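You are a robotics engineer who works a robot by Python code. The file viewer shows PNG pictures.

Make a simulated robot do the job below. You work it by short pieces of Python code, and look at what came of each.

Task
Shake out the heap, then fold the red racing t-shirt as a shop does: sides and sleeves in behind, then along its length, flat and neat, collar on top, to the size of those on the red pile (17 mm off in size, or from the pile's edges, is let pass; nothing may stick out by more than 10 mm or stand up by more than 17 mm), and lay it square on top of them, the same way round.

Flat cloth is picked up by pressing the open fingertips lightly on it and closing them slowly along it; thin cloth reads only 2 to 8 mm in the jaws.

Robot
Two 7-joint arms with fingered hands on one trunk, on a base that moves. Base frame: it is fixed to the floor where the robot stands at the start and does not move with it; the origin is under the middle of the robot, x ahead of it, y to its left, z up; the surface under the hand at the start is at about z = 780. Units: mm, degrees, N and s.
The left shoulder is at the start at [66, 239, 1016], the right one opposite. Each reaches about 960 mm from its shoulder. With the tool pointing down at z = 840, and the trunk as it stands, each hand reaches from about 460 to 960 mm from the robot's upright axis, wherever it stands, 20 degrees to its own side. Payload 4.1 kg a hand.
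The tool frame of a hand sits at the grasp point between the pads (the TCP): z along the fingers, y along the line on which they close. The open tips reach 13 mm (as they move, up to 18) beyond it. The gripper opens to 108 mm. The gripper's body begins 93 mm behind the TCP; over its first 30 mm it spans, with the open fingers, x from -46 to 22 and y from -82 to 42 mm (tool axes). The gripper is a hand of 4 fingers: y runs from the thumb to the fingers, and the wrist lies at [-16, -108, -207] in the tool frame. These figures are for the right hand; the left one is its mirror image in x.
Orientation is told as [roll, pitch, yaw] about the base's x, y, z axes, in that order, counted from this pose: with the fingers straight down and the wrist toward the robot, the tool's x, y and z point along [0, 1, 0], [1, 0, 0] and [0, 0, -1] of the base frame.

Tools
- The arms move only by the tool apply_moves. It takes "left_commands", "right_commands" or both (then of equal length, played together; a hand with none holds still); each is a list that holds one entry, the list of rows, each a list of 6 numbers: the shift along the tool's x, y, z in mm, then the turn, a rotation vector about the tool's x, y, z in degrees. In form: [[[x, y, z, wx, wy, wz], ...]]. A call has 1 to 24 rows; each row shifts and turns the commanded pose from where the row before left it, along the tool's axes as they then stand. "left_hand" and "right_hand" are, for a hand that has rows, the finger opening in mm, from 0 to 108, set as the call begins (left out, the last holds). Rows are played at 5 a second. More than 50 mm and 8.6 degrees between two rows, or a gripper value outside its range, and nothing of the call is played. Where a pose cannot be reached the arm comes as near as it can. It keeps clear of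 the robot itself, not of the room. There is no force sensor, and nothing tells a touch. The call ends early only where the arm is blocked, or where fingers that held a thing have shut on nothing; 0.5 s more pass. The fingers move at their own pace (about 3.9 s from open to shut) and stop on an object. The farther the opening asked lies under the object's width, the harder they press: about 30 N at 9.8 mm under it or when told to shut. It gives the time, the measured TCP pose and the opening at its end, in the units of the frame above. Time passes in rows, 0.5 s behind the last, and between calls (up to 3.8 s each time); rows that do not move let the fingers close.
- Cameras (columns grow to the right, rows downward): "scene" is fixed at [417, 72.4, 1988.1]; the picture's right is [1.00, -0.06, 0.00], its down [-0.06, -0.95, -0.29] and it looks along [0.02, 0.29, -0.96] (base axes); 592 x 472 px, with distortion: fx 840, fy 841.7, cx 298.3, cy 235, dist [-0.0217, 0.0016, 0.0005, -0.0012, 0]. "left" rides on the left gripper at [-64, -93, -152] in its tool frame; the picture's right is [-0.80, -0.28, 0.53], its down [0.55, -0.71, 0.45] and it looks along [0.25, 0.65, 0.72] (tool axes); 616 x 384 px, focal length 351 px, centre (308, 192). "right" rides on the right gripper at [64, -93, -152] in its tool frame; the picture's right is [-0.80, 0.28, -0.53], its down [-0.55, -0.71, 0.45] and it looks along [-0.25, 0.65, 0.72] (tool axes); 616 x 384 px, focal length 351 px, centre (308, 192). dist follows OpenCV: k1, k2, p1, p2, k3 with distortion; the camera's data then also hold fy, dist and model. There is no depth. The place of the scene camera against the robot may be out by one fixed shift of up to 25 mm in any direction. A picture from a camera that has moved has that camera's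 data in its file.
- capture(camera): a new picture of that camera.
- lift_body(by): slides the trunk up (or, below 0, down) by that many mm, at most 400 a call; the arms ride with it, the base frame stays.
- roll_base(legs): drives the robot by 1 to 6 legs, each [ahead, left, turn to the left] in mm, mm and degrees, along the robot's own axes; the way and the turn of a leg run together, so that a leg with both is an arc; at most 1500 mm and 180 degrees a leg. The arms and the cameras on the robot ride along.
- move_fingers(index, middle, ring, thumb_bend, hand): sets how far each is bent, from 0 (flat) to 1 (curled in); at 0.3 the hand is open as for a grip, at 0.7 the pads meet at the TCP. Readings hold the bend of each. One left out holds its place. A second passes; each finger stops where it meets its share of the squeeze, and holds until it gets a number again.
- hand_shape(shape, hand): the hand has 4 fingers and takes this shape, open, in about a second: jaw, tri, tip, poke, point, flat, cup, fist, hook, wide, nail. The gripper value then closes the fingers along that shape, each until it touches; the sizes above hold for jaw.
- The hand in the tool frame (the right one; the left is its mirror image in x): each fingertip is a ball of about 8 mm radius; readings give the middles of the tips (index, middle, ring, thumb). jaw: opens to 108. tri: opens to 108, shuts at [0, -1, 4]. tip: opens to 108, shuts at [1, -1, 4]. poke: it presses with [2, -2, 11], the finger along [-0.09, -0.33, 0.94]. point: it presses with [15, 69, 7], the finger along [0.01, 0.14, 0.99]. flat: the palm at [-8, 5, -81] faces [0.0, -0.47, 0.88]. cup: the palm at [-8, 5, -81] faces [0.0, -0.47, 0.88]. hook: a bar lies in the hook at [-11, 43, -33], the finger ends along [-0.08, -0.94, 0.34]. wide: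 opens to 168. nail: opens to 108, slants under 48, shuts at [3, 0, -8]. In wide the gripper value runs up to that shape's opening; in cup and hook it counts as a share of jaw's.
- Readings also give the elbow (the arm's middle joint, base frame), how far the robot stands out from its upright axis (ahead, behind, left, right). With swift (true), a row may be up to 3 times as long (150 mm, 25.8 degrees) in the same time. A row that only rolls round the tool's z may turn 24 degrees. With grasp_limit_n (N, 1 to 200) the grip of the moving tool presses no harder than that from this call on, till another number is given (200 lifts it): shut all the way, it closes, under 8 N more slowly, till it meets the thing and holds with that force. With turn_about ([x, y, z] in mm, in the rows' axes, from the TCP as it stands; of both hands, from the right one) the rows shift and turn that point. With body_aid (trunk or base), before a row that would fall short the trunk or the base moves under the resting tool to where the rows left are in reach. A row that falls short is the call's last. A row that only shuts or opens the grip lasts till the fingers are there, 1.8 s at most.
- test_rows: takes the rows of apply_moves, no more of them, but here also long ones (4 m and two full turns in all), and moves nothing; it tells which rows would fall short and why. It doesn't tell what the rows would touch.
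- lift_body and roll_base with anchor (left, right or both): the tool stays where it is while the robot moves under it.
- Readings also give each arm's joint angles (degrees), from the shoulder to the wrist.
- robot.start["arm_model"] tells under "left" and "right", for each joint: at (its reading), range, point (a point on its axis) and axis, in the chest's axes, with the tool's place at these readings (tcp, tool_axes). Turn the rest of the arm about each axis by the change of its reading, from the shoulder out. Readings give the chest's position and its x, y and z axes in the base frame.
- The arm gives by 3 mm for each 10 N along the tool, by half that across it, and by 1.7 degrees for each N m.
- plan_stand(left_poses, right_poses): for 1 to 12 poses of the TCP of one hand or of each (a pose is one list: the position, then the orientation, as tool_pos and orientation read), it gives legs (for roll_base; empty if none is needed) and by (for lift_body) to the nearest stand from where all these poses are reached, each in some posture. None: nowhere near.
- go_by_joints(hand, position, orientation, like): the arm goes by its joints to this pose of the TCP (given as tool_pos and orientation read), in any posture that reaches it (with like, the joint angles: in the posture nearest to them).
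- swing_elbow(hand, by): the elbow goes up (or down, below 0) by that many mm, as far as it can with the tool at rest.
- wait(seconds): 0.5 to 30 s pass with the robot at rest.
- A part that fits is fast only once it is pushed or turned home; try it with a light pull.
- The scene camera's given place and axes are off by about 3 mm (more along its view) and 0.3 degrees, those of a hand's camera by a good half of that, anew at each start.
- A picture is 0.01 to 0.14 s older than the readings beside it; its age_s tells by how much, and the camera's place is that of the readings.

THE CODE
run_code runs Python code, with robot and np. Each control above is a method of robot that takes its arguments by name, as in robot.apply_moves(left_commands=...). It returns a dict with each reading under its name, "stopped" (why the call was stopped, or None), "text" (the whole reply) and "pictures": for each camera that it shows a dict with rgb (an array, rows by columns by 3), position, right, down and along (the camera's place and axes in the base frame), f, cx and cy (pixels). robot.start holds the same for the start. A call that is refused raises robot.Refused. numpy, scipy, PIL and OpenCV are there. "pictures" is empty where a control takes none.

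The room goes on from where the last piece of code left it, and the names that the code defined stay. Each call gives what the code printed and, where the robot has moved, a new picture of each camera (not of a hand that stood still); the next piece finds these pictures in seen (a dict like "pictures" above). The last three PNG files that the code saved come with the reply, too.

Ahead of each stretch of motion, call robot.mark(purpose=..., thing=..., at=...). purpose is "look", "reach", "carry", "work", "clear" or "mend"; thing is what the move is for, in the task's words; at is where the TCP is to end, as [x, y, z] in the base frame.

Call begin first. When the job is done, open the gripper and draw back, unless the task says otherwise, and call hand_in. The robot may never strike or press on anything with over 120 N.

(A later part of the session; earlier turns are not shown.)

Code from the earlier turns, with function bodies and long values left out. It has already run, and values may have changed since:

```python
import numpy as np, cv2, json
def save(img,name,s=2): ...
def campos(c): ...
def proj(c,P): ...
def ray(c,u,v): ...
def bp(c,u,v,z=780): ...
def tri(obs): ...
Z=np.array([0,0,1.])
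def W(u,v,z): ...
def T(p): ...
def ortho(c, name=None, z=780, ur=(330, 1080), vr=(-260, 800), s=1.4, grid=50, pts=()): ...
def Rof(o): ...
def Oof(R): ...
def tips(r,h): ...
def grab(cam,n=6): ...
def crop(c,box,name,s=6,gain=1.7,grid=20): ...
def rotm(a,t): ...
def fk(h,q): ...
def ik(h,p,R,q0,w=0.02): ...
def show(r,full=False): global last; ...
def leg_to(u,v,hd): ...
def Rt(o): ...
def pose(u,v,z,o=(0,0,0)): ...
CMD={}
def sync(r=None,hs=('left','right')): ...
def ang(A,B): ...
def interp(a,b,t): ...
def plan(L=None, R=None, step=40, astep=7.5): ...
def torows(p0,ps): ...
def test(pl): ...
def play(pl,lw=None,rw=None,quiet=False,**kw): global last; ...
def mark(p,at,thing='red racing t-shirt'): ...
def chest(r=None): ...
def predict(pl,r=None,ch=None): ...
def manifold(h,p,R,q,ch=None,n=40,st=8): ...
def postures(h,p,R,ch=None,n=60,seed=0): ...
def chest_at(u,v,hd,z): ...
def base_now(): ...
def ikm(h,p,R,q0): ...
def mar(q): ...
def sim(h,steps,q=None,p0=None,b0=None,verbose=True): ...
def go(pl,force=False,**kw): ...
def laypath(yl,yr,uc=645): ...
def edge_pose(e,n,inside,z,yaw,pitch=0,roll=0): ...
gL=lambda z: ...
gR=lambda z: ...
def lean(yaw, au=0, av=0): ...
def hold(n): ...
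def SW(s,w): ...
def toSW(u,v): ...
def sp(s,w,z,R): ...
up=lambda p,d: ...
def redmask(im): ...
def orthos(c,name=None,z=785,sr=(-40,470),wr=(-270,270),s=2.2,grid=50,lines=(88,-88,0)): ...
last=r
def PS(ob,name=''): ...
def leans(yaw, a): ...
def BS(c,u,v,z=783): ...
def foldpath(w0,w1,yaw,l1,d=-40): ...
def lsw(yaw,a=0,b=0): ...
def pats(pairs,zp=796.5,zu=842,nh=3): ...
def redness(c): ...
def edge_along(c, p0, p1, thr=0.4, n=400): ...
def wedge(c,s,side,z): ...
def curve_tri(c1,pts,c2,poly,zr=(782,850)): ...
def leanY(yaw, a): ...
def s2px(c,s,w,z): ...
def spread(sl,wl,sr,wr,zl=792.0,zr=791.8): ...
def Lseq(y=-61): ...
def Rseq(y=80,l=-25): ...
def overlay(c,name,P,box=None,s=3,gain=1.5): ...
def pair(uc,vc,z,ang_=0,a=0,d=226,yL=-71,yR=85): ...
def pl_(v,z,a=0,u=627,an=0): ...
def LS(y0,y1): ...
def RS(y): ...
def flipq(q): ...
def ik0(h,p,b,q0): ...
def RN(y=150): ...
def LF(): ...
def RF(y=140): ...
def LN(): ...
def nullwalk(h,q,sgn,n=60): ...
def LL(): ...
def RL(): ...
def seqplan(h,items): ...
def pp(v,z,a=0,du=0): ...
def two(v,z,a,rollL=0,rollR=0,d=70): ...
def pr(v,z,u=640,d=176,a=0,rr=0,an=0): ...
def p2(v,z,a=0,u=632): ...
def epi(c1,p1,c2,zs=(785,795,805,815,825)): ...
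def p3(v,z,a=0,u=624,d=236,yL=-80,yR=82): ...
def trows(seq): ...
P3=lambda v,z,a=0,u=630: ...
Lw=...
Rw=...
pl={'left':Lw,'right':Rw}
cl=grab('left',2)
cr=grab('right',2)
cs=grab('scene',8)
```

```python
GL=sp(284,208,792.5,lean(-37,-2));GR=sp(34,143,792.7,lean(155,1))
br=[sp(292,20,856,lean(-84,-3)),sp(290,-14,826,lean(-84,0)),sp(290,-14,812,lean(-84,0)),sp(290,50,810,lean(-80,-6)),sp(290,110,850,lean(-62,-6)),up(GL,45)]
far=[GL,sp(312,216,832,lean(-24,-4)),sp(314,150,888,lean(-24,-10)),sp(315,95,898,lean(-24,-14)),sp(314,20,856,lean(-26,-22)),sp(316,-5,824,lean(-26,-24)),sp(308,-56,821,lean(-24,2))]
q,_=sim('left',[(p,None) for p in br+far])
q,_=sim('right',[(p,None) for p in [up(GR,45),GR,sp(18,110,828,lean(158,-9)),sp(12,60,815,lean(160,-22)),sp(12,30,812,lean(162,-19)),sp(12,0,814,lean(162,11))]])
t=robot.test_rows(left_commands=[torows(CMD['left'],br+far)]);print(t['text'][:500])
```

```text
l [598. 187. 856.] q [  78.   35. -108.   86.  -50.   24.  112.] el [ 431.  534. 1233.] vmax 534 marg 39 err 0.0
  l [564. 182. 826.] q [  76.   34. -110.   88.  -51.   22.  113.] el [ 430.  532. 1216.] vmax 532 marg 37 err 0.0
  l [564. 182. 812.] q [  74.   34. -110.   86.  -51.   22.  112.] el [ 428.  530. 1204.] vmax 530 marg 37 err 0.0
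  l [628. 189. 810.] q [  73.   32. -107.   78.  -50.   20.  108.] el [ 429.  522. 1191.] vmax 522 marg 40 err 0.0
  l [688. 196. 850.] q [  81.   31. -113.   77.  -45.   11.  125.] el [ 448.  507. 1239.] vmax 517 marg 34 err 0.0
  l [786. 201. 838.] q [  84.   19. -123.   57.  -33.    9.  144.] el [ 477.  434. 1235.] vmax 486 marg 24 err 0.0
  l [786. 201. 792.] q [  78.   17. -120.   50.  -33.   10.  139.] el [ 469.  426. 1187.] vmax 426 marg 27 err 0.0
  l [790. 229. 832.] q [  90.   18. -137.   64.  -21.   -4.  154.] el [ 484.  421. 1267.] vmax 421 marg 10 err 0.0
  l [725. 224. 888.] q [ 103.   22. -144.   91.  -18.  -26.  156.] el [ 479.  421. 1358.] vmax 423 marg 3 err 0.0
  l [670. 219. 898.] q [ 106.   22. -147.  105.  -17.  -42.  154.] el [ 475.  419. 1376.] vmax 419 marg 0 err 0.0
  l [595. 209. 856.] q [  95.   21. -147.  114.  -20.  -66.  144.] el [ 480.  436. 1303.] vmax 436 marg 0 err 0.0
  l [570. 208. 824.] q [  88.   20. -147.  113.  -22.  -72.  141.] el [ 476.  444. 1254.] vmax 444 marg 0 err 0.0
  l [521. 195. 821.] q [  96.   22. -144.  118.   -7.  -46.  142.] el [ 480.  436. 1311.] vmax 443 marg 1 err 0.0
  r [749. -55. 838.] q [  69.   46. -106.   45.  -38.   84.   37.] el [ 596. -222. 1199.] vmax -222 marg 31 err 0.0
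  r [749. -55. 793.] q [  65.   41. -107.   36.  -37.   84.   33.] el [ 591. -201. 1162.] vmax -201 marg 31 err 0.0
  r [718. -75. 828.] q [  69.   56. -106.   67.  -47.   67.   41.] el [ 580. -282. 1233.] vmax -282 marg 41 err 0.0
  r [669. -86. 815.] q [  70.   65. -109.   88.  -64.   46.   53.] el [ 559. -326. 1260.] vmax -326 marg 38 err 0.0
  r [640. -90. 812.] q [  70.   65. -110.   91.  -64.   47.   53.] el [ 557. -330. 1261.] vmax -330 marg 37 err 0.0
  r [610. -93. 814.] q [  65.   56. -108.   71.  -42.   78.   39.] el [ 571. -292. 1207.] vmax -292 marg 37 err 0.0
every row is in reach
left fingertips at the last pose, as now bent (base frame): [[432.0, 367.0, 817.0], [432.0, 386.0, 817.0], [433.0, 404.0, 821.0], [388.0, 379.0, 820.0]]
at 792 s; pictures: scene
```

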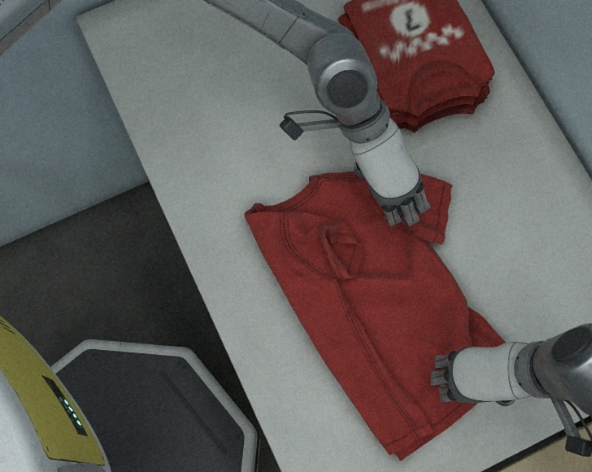

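```python
for y0,y1,lm in [(-55,-70,12),(-55,-85,15),(-50,-60,0)]:
    print(y0,y1,lm)
    GL=sp(284,208,792.5,lean(y0,0))
    far=[up(GL,45),GL,sp(312,216,832,lean(y0,0)),sp(314,150,888,lean((y0+y1)/2,-lm*.3)),sp(315,95,898,lean(y1,-lm*.5)),sp(314,20,856,lean(y1,-lm*.8)),sp(316,-5,824,lean(y1,-lm)),sp(308,-56,821,lean(y1,4))]
    q,_=sim('left',[(p,None) for p in far])
```

```text
-55 -70 12
  l [786. 201. 838.] q [  75.   18. -105.   44.  -36.   31.  119.] el [ 464.  436. 1181.] vmax 507 marg 41 err 0.0
  l [786. 201. 792.] q [  70.   14. -104.   36.  -34.   32.  112.] el [ 456.  414. 1140.] vmax 414 marg 34 err 0.0
  l [790. 229. 832.] q [  74.   20. -104.   42.  -35.   33.  115.] el [ 459.  446. 1172.] vmax 446 marg 40 err 0.0
  l [725. 224. 888.] q [  80.   33. -106.   70.  -43.   24.  121.] el [ 444.  515. 1242.] vmax 515 marg 41 err 0.0
  l [670. 219. 898.] q [  82.   38. -108.   82.  -48.   20.  120.] el [ 430.  542. 1263.] vmax 542 marg 39 err 0.0
  l [595. 209. 856.] q [  86.   38. -122.   96.  -53.   -1.  126.] el [ 433.  538. 1281.] vmax 546 marg 25 err 0.0
  l [570. 208. 824.] q [  85.   35. -129.   98.  -52.  -11.  125.] el [ 440.  527. 1271.] vmax 527 marg 18 err 0.0
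  l [521. 195. 821.] q [  84.   35. -125.   99.  -46.    4.  127.] el [ 438.  529. 1261.] vmax 529 marg 20 err 0.0
-55 -85 15
  l [786. 201. 838.] q [  75.   18. -105.   44.  -36.   31.  119.] el [ 464.  436. 1181.] vmax 507 marg 41 err 0.0
  l [786. 201. 792.] q [  70.   14. -104.   36.  -34.   32.  112.] el [ 456.  414. 1140.] vmax 414 marg 34 err 0.0
  l [790. 229. 832.] q [  74.   20. -104.   42.  -35.   33.  115.] el [ 459.  446. 1172.] vmax 446 marg 40 err 0.0
  l [725. 224. 888.] q [  78.   32. -102.   67.  -42.   30.  111.] el [ 442.  514. 1228.] vmax 514 marg 44 err 0.0
  l [670. 219. 898.] q [  78.   37. -101.   77.  -46.   32.  103.] el [ 429.  539. 1239.] vmax 539 marg 45 err 0.0
  l [595. 209. 856.] q [  78.   40. -110.   92.  -56.   14.  110.] el [ 417.  557. 1243.] vmax 557 marg 37 err 0.0
  l [570. 208. 824.] q [  78.   39. -116.   95.  -60.    5.  112.] el [ 419.  553. 1237.] vmax 553 marg 31 err 0.0
  l [521. 195. 821.] q [  76.   37. -113.   93.  -49.   21.  113.] el [ 420.  547. 1220.] vmax 552 marg 33 err 0.0
-50 -60 0
  l [786. 201. 838.] q [  77.   19. -108.   48.  -37.   26.  126.] el [ 466.  440. 1191.] vmax 511 marg 39 err 0.0
  l [786. 201. 792.] q [  72.   15. -107.   40.  -35.   27.  120.] el [ 458.  421. 1149.] vmax 421 marg 38 err 0.0
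  l [790. 229. 832.] q [  75.   21. -106.   45.  -36.   28.  122.] el [ 460.  452. 1182.] vmax 452 marg 41 err 0.0
  l [725. 224. 888.] q [  83.   32. -111.   70.  -41.   21.  130.] el [ 451.  507. 1258.] vmax 507 marg 36 err 0.0
  l [670. 219. 898.] q [  86.   37. -113.   82.  -45.   17.  132.] el [ 439.  529. 1283.] vmax 529 marg 34 err 0.0
  l [595. 209. 856.] q [  88.   36. -124.   94.  -49.    2.  138.] el [ 442.  524. 1294.] vmax 530 marg 23 err 0.0
  l [570. 208. 824.] q [  87.   34. -128.   95.  -49.   -3.  139.] el [ 446.  517. 1278.] vmax 517 marg 19 err 0.0
  l [521. 195. 821.] q [  90.   31. -134.  102.  -46.   -9.  141.] el [ 457.  497. 1294.] vmax 497 marg 13 err 0.0
at 792 s; pictures: none, as the robot has not moved
```

```python
GL=sp(285,208,792.5,lean(-52,-1));GR=sp(34,143,792.7,lean(155,1))
Lp=seqplan('left',[(sp(292,20,856,lean(-84,-3)),30),(sp(290,-13,830,lean(-84,0)),22),(sp(290,-15,812,lean(-84,0)),9),(sp(289,52,810,lean(-82,-5)),10),(sp(288,66,824,lean(-79,-6)),12)])
mark('work',Lp[-2]);go({'left':Lp},quiet=True)
mark('reach',GL)
r=go(plan(L=[sp(287,130,856,lean(-66,-5)),up(GL,45)],R=[sp(26,105,858,lean(153,-4)),up(GR,45)],step=28),lw=32,rw=32)
cs=grab('scene',4);cl=grab('left',2);cr=grab('right',2)
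print(orthos(cs,'o.png',z=790,sr=(-50,460),wr=(-130,250),s=2.3))
overlay(cl,'a.png',tips(last,'left')-Z*49,box=(220,150,500,384),s=4,gain=2.0)
overlay(cr,'b.png',tips(last,'right')-Z*48,box=(150,150,430,384),s=4)
```

```text
t=797.8 stopped=None
 left: uvz=[786.8 202.1 838.1] rpy_t=[  0.5  -0.5 -52.2] w=31.0 q=[77.7, 21.0, -108.7, 50.5, -35.4, 24.8, 123.4] el=[ 467.  450. 1197.]
 right: uvz=[748.2 -55.  837.7] rpy_t=[  0.5  -1.  155.1] w=33.1 q=[69.0, 47.0, -105.5, 47.8, -39.2, 82.7, 38.0] el=[ 594. -229. 1205.]
 base uv=[86. 79.] hd=15.3 chest z=1269.0
 err {'left': [1.3, 0.4, 0.6], 'right': [-1.1, 0.0, 0.0]}
{10: (-77, 127), 40: (-80, 113), 70: (-80, 113), 100: (-81, 139), 130: (-82, 140), 160: (-82, 143), 190: (-82, 143), 220: (-80, 163), 250: (-79, 191), 280: (-76, 217), 310: (-74, 207), 340: (-73, 180), 370: (-71, 134), 400: (-69, 80)}
at 798 s; pictures: scene, right, left, o.png, a.png, b.png
```

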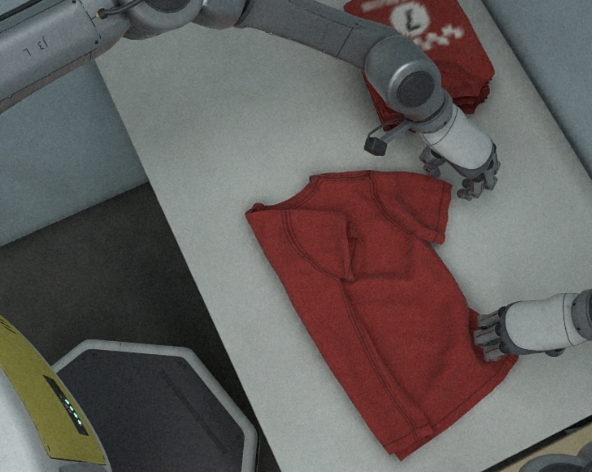

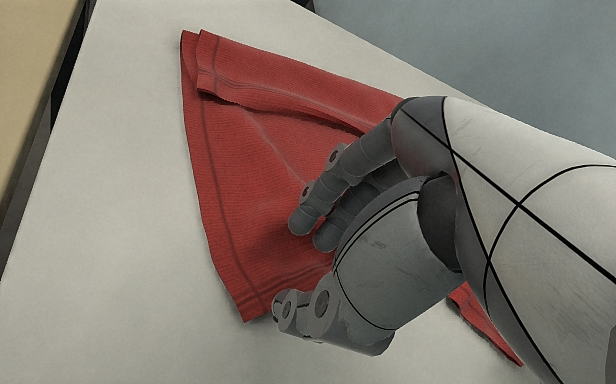

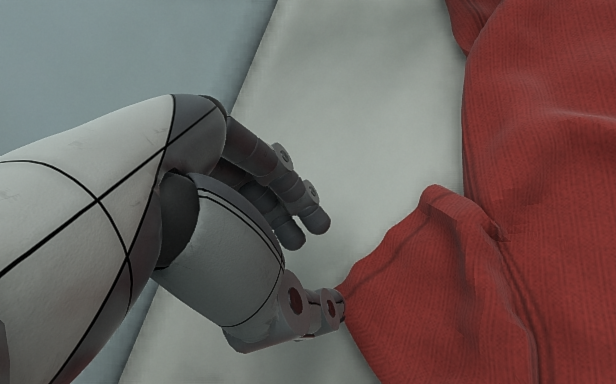

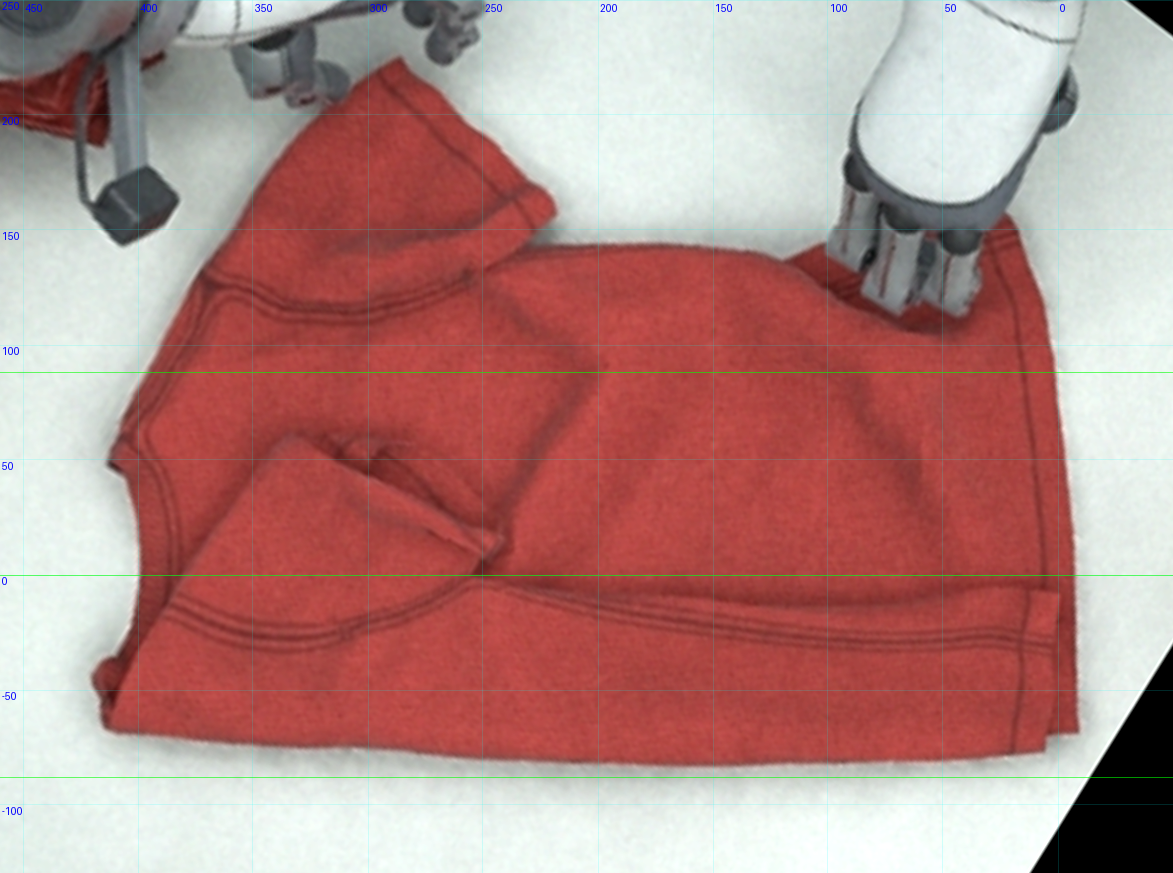

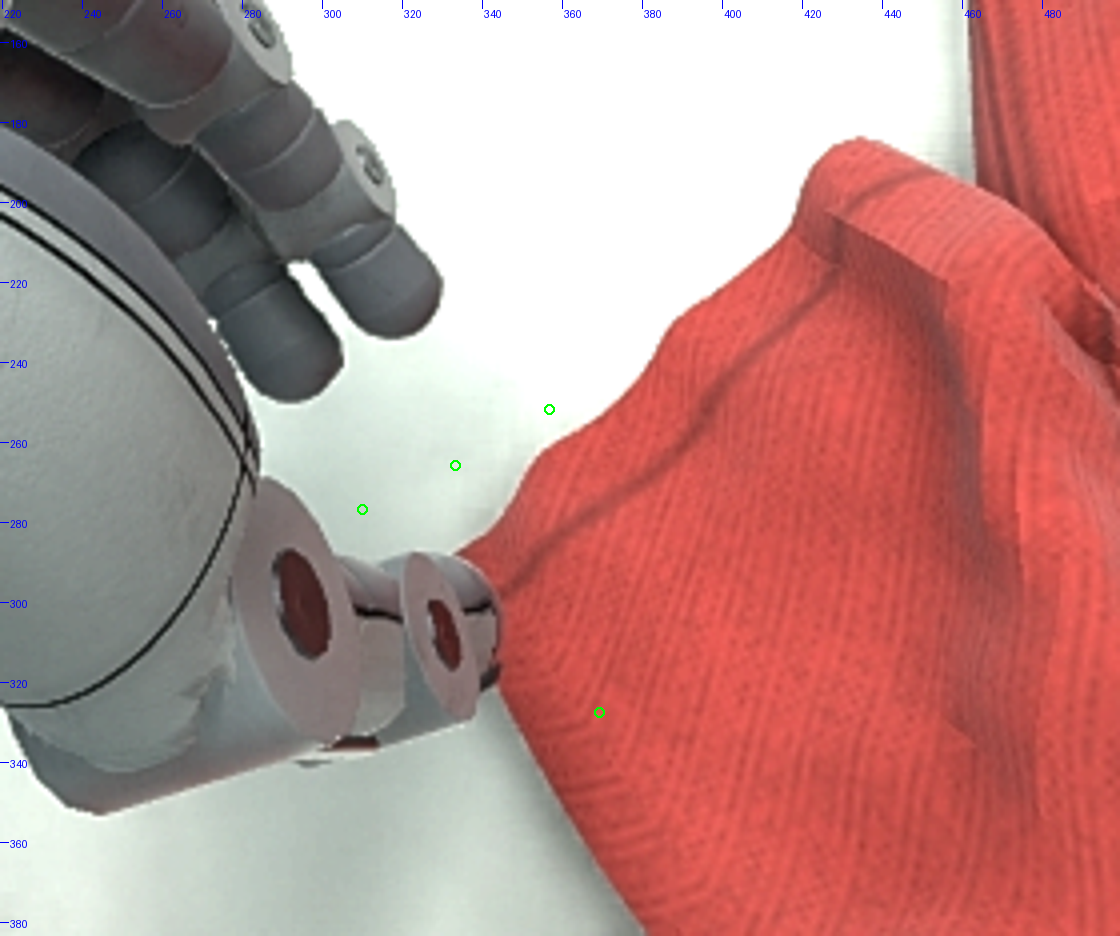

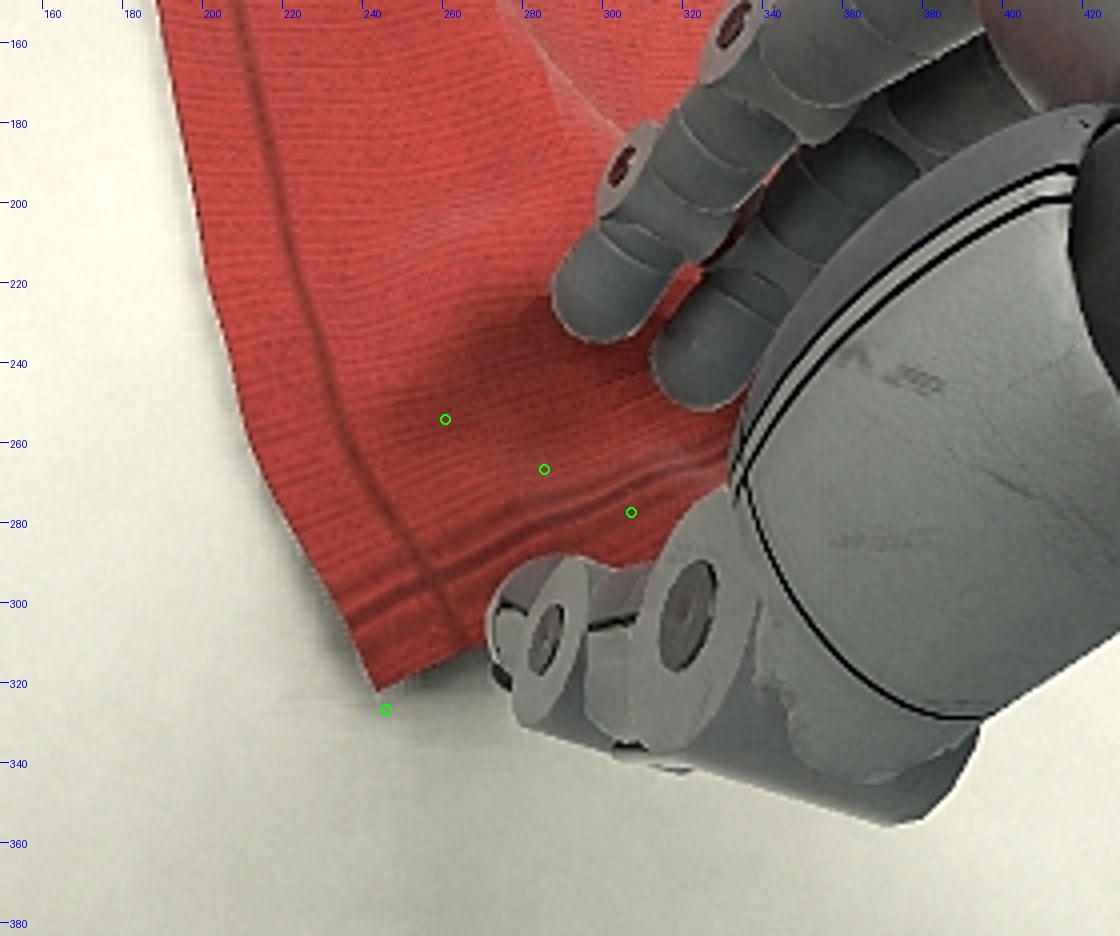

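```python
GL=sp(285,209,792.5,lean(-52,-1));GR=sp(36,144,792.7,lean(155,1))
mark('reach',GL)
go(plan(L=[up(GL,14),GL],R=[up(GR,16),GR],step=[17,5]),quiet=True)
play(hold(7),lw=0,rw=0,quiet=True)
L1=sp(288,210,810,lean(-52,-1));L2=sp(308,207,840,lean(-54,-2))
mark('work',L2)
r=go(plan(L=[L1,L2],R=[sp(34,144,799,lean(155,0)),sp(23,143,811,lean(156,-3))],step=[10,12]))
cs=grab('scene',4);cl=grab('left',2);cr=grab('right',2)
print(orthos(cs,'o.png',z=790,sr=(-50,460),wr=(-130,250),s=2.3))
crop(cl,(200,0,616,384),'a.png',s=2.3,gain=2.1)
crop(cr,(150,50,616,384),'b.png',s=2.3,gain=1.8)
```

```text
t=804.7 stopped=None
 left: uvz=[783.5 225.4 840.8] rpy_t=[  1.6  -1.  -54. ] w=0.0 q=[76.8, 24.1, -107.1, 52.6, -35.9, 25.2, 119.5] el=[ 460.  469. 1198.]
 right: uvz=[750.4 -66.4 810.8] rpy_t=[ -1.3   2.8 155.7] w=0.0 q=[67.0, 47.9, -105.0, 49.3, -41.7, 77.2, 36.1] el=[ 589. -239. 1196.]
 base uv=[86. 79.] hd=15.3 chest z=1269.0
 err {'left': [1.6, 0.9, 0.8], 'right': [-0.2, -0.5, -0.2]}
{10: (-67, 142), 40: (-70, 132), 70: (-70, 141), 100: (-70, 154), 130: (-70, 157), 160: (-70, 159), 190: (-68, 160), 220: (-67, 160), 250: (-67, 197), 280: (-64, 206), 310: (-65, 210), 340: (-63, 197), 370: (-61, 136), 400: (-58, 227)}
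at 805 s; pictures: scene, right, left, o.png, a.png, b.png
```

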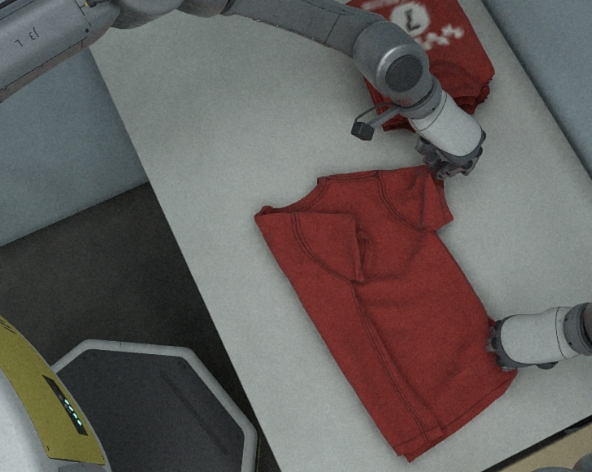

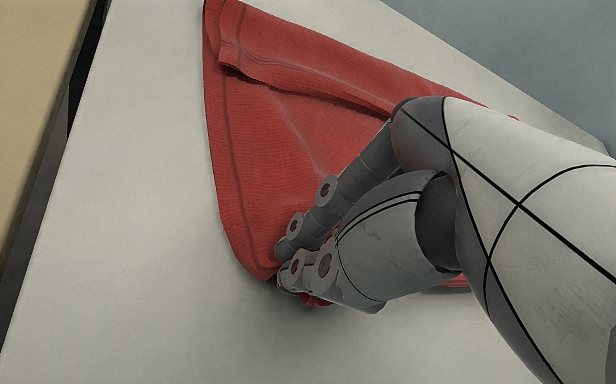

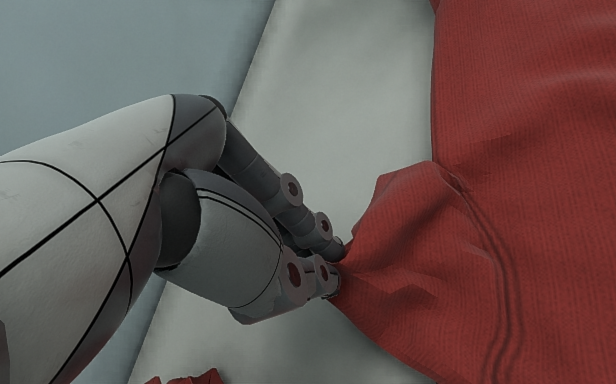

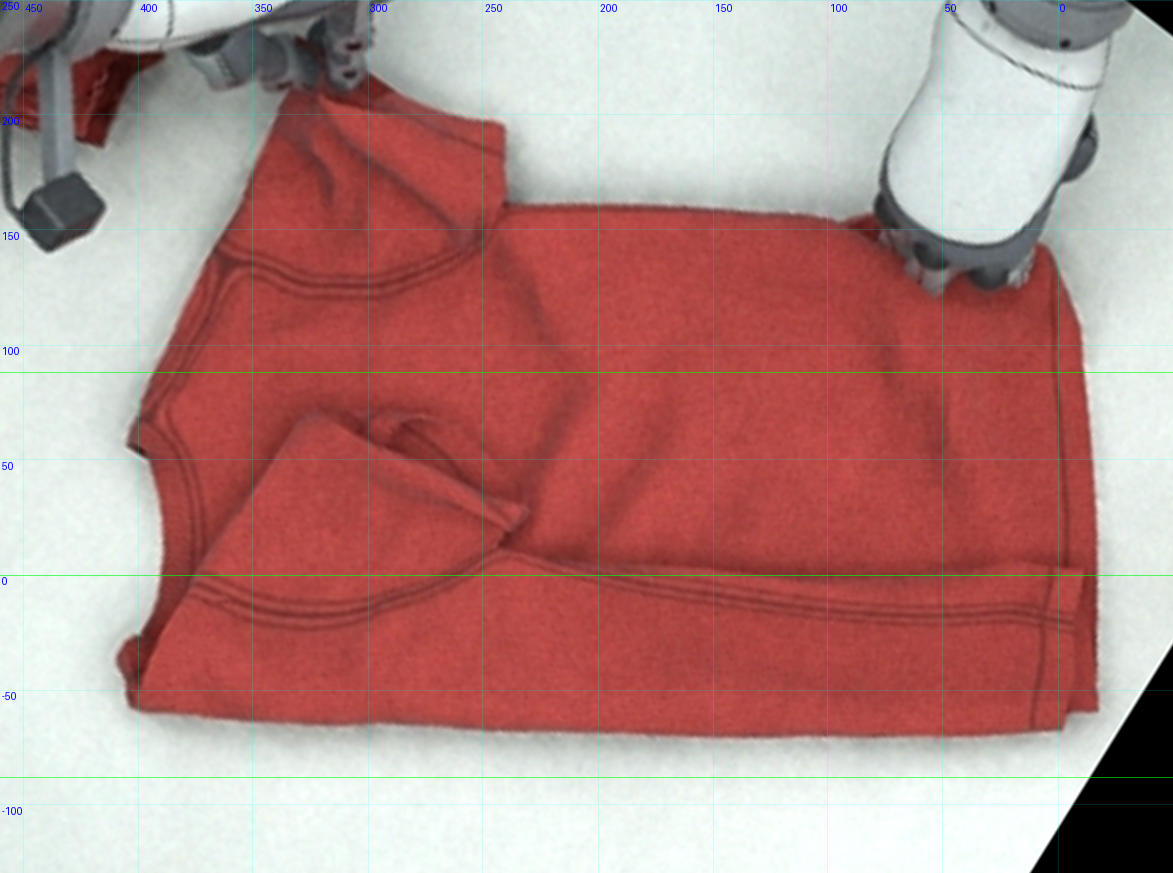

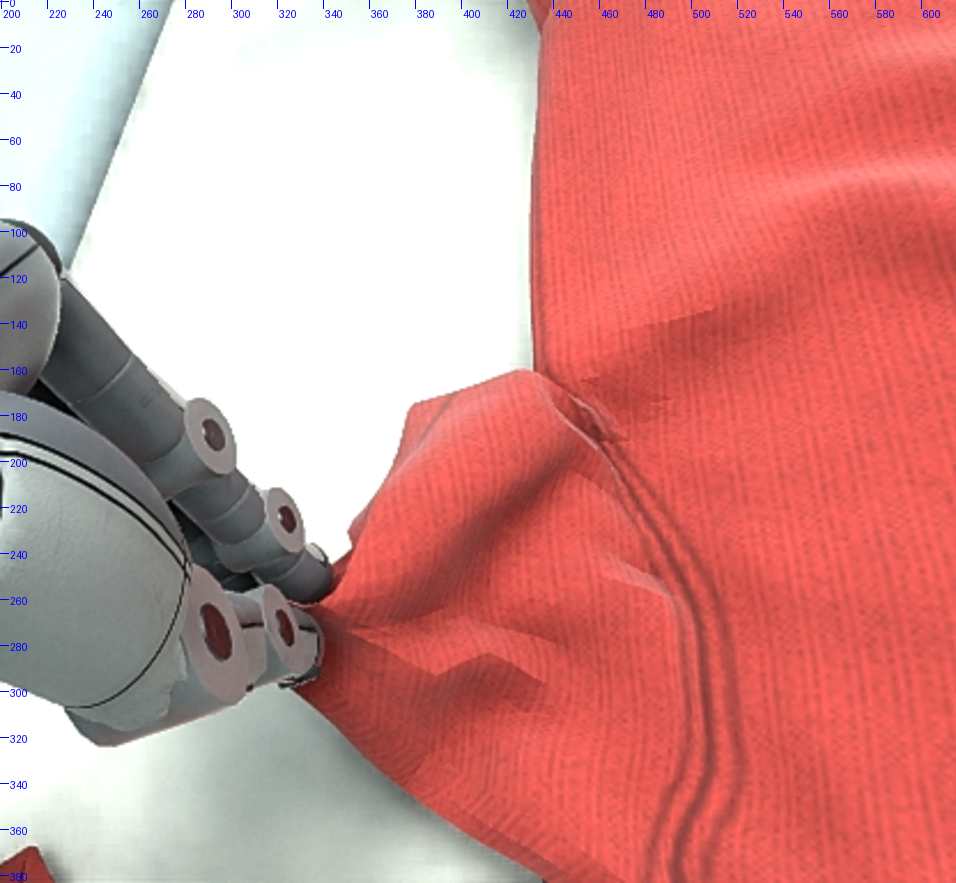

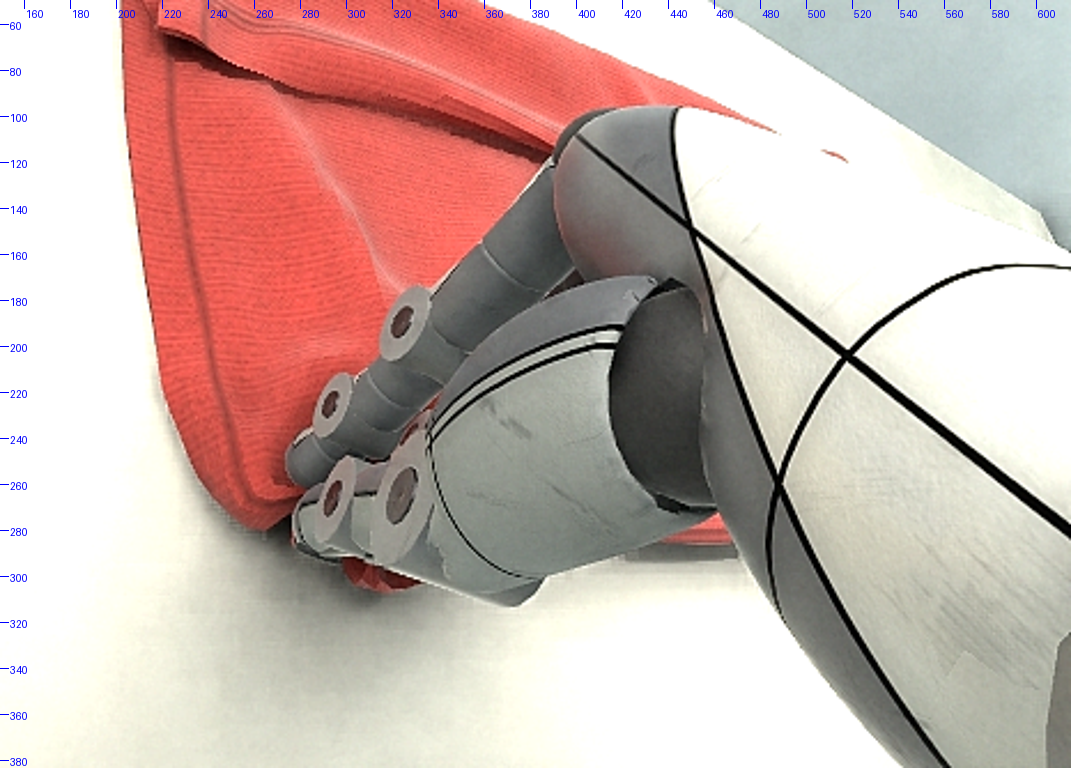

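```python
SO=np.array(SW(-10,11))
for h in CMD: print(h,toSW(*T(CMD[h][0])[:2]).round(1))
Lw=[sp(318,172,868,lean(-58,-3)),sp(317,135,889,lean(-65,-5)),sp(316,95,895,lean(-72,-7)),sp(315,55,884,lean(-77,-9)),sp(314,24,860,lean(-80,-10)),sp(314,10,840,lean(-82,-11))]
Rw=[sp(29,125,820,lean(157,-5)),sp(26,112,828,lean(158,-9)),sp(23,97,831,lean(159,-13)),sp(22,81,829,lean(160,-16)),sp(21,68,823,lean(161,-19)),sp(21,61,818,lean(162,-21))]
pl=plan(L=Lw,R=Rw,step=20);predict(pl)
mark('work',Lw[-1])
r=go(pl)
cs=grab('scene',4);cl=grab('left',2);cr=grab('right',2)
print(orthos(cs,'o.png',z=794,sr=(-50,460),wr=(-130,200),s=2.3))
crop(cl,(100,0,616,384),'a.png',s=2.2,gain=2.1)
crop(cr,(150,50,616,384),'b.png',s=2.3,gain=1.8)
```

```text
left [318. 196.]
right [ 33. 132.]
left q [  79.   38. -113.   92.  -55.   10.  113.] elbow [ 430.  545. 1239.] vmax 546.0 zmin 1209.0 err 0.0
right q [  71.   63. -108.   86.  -63.   50.   50.] elbow [ 567. -321. 1258.] vmax -245.0 zmin 1199.0 err 0.0
t=808.5 stopped=None
 left: uvz=[598.8 200.5 840.9] rpy_t=[ 10.6  -1.4 -81.8] w=0.0 q=[79.5, 38.0, -112.9, 91.8, -56.5, 10.7, 115.4] el=[ 427.  547. 1242.]
 right: uvz=[680.4 -85.9 817.4] rpy_t=[ -6.8  19.9 160.6] w=0.0 q=[71.9, 63.7, -110.2, 86.9, -61.7, 48.3, 50.1] el=[ 562. -319. 1265.]
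 base uv=[86. 79.] hd=15.3 chest z=1268.4
 err {'left': [1.3, 1.0, 0.9], 'right': [-1.0, -0.0, -0.6]}
{10: (-79, 22), 40: (-81, 11), 70: (-81, 91), 100: (-81, 94), 130: (-81, 95), 160: (-81, 95), 190: (-80, 92), 220: (-79, 90), 250: (-78, 88), 280: (-76, 86), 310: (-75, 83), 340: (-75, 92), 370: (-73, 99), 400: (-70, -23)}
at 809 s; pictures: scene, right, left, o.png, a.png, b.png
```

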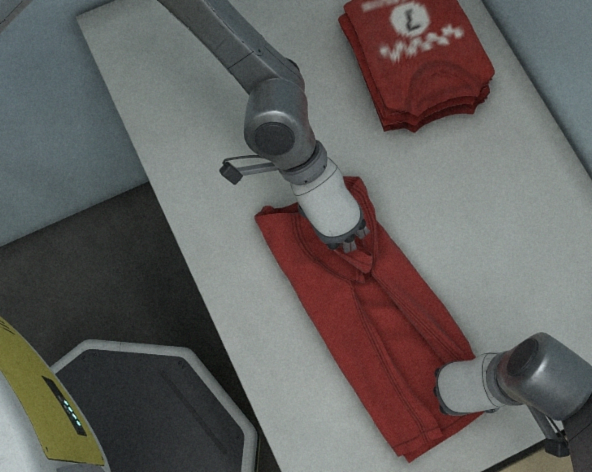

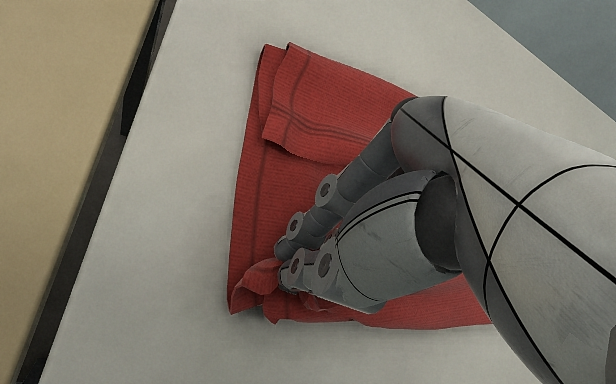

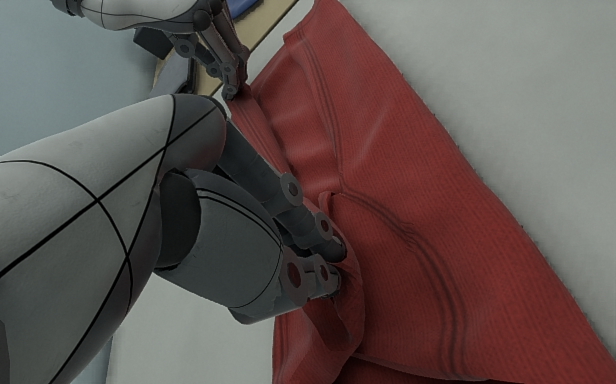

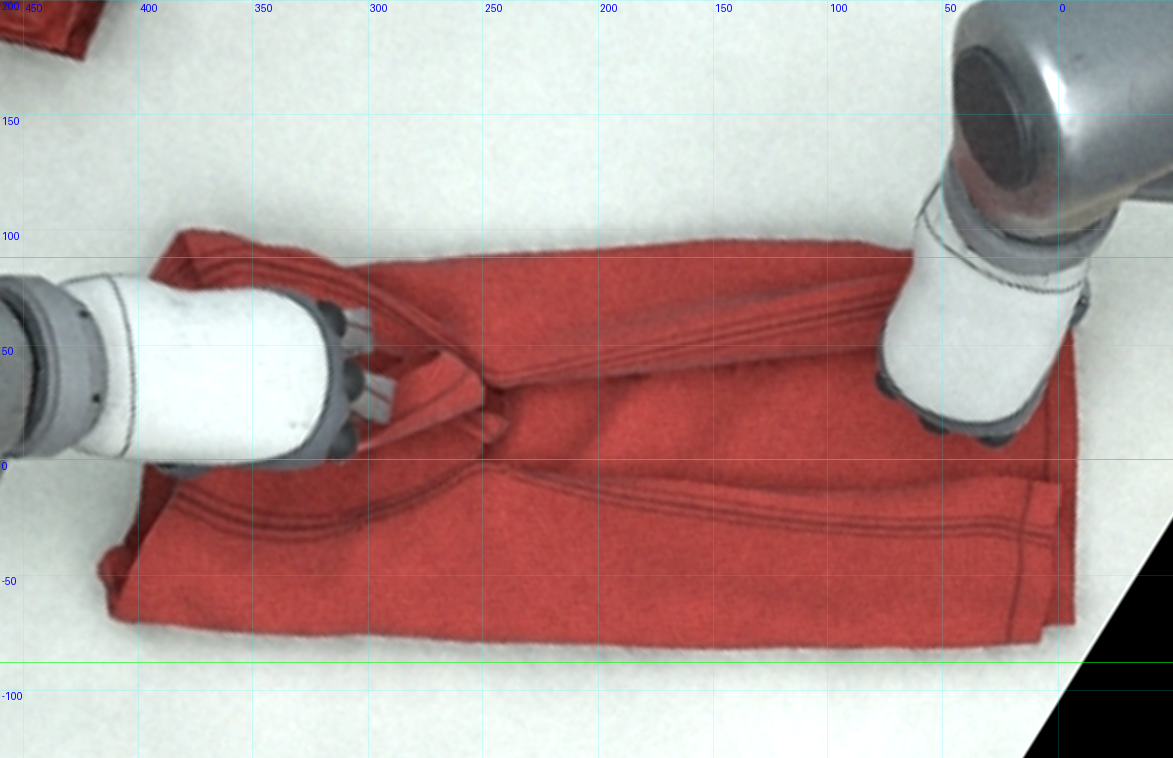

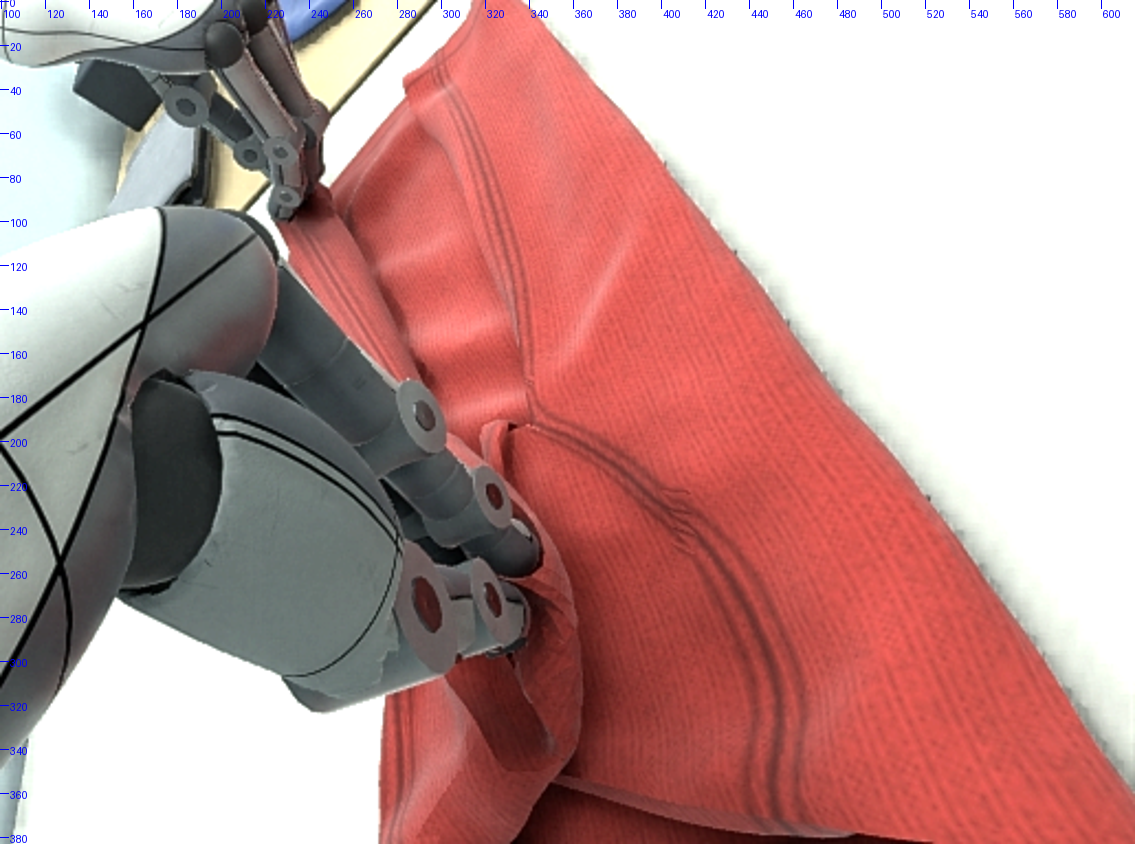

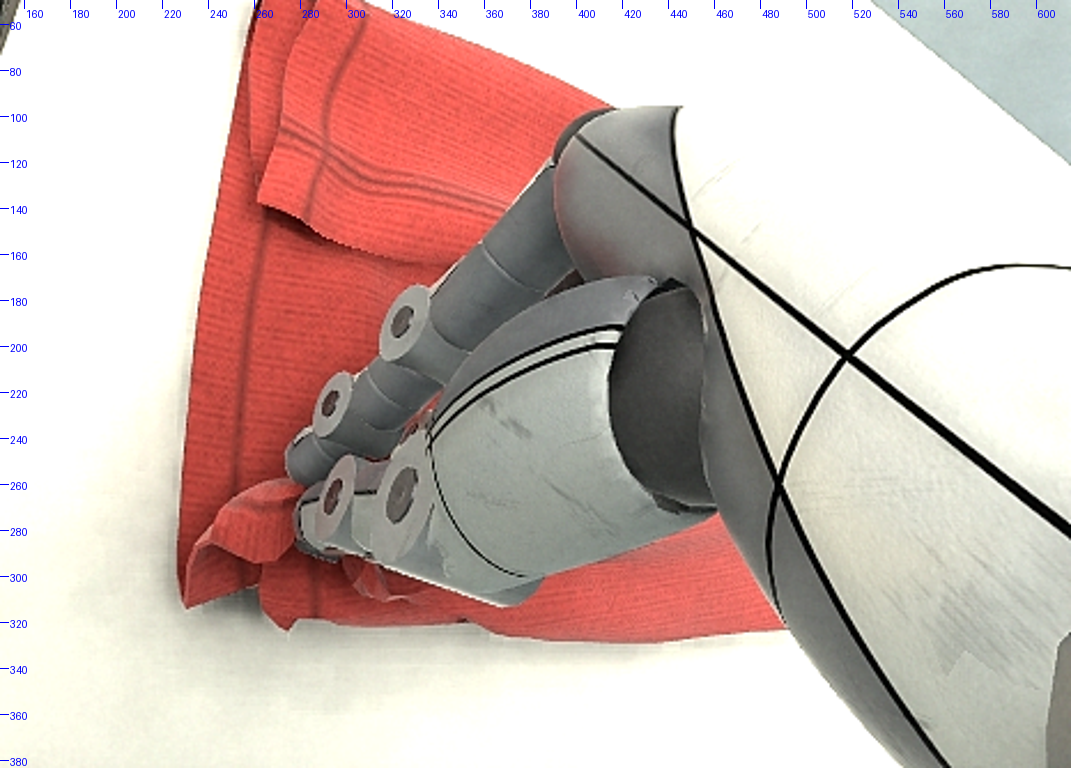

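```python
Lw=[sp(308,5,833,lean(-83,-11)),sp(302,1,826,lean(-84,-11))]
Rw=[sp(20,50,821,lean(162,-21)),sp(19,40,815,lean(162,-20))]
mark('work',Lw[-1])
r=go(plan(L=Lw,R=Rw,step=6))
cs=grab('scene',4);cl=grab('left',2);cr=grab('right',2)
print(orthos(cs,'o.png',z=794,sr=(-50,460),wr=(-130,200),s=2.3))
crop(cr,(150,50,616,384),'b.png',s=2.3,gain=1.8)
crop(cs,(320,160,420,300),'a.png',s=7,gain=2.0)
```

```text
t=810.0 stopped=None
 left: uvz=[591.4 187.6 826.5] rpy_t=[ 10.9  -1.1 -83.9] w=0.0 q=[78.7, 35.7, -113.6, 90.9, -57.3, 10.0, 114.6] el=[ 433.  536. 1232.]
 right: uvz=[659.7 -91.5 814.3] rpy_t=[ -6.3  19.1 160.9] w=0.0 q=[71.5, 65.0, -110.9, 89.9, -63.0, 47.4, 51.6] el=[ 558. -327. 1266.]
 base uv=[86. 79.] hd=15.3 chest z=1268.4
 err {'left': [1.4, 1.1, 0.5], 'right': [-1.0, -1.2, -0.7]}
{10: (-81, -5), 40: (-83, -10), 70: (-82, 81), 100: (-82, 87), 130: (-82, 89), 160: (-82, 90), 190: (-81, 90), 220: (-80, 88), 250: (-79, 87), 280: (-77, 84), 310: (-75, 83), 340: (-75, 91), 370: (-73, 97), 400: (-69, -23)}
at 810 s; pictures: scene, right, left, o.png, b.png, a.png
```

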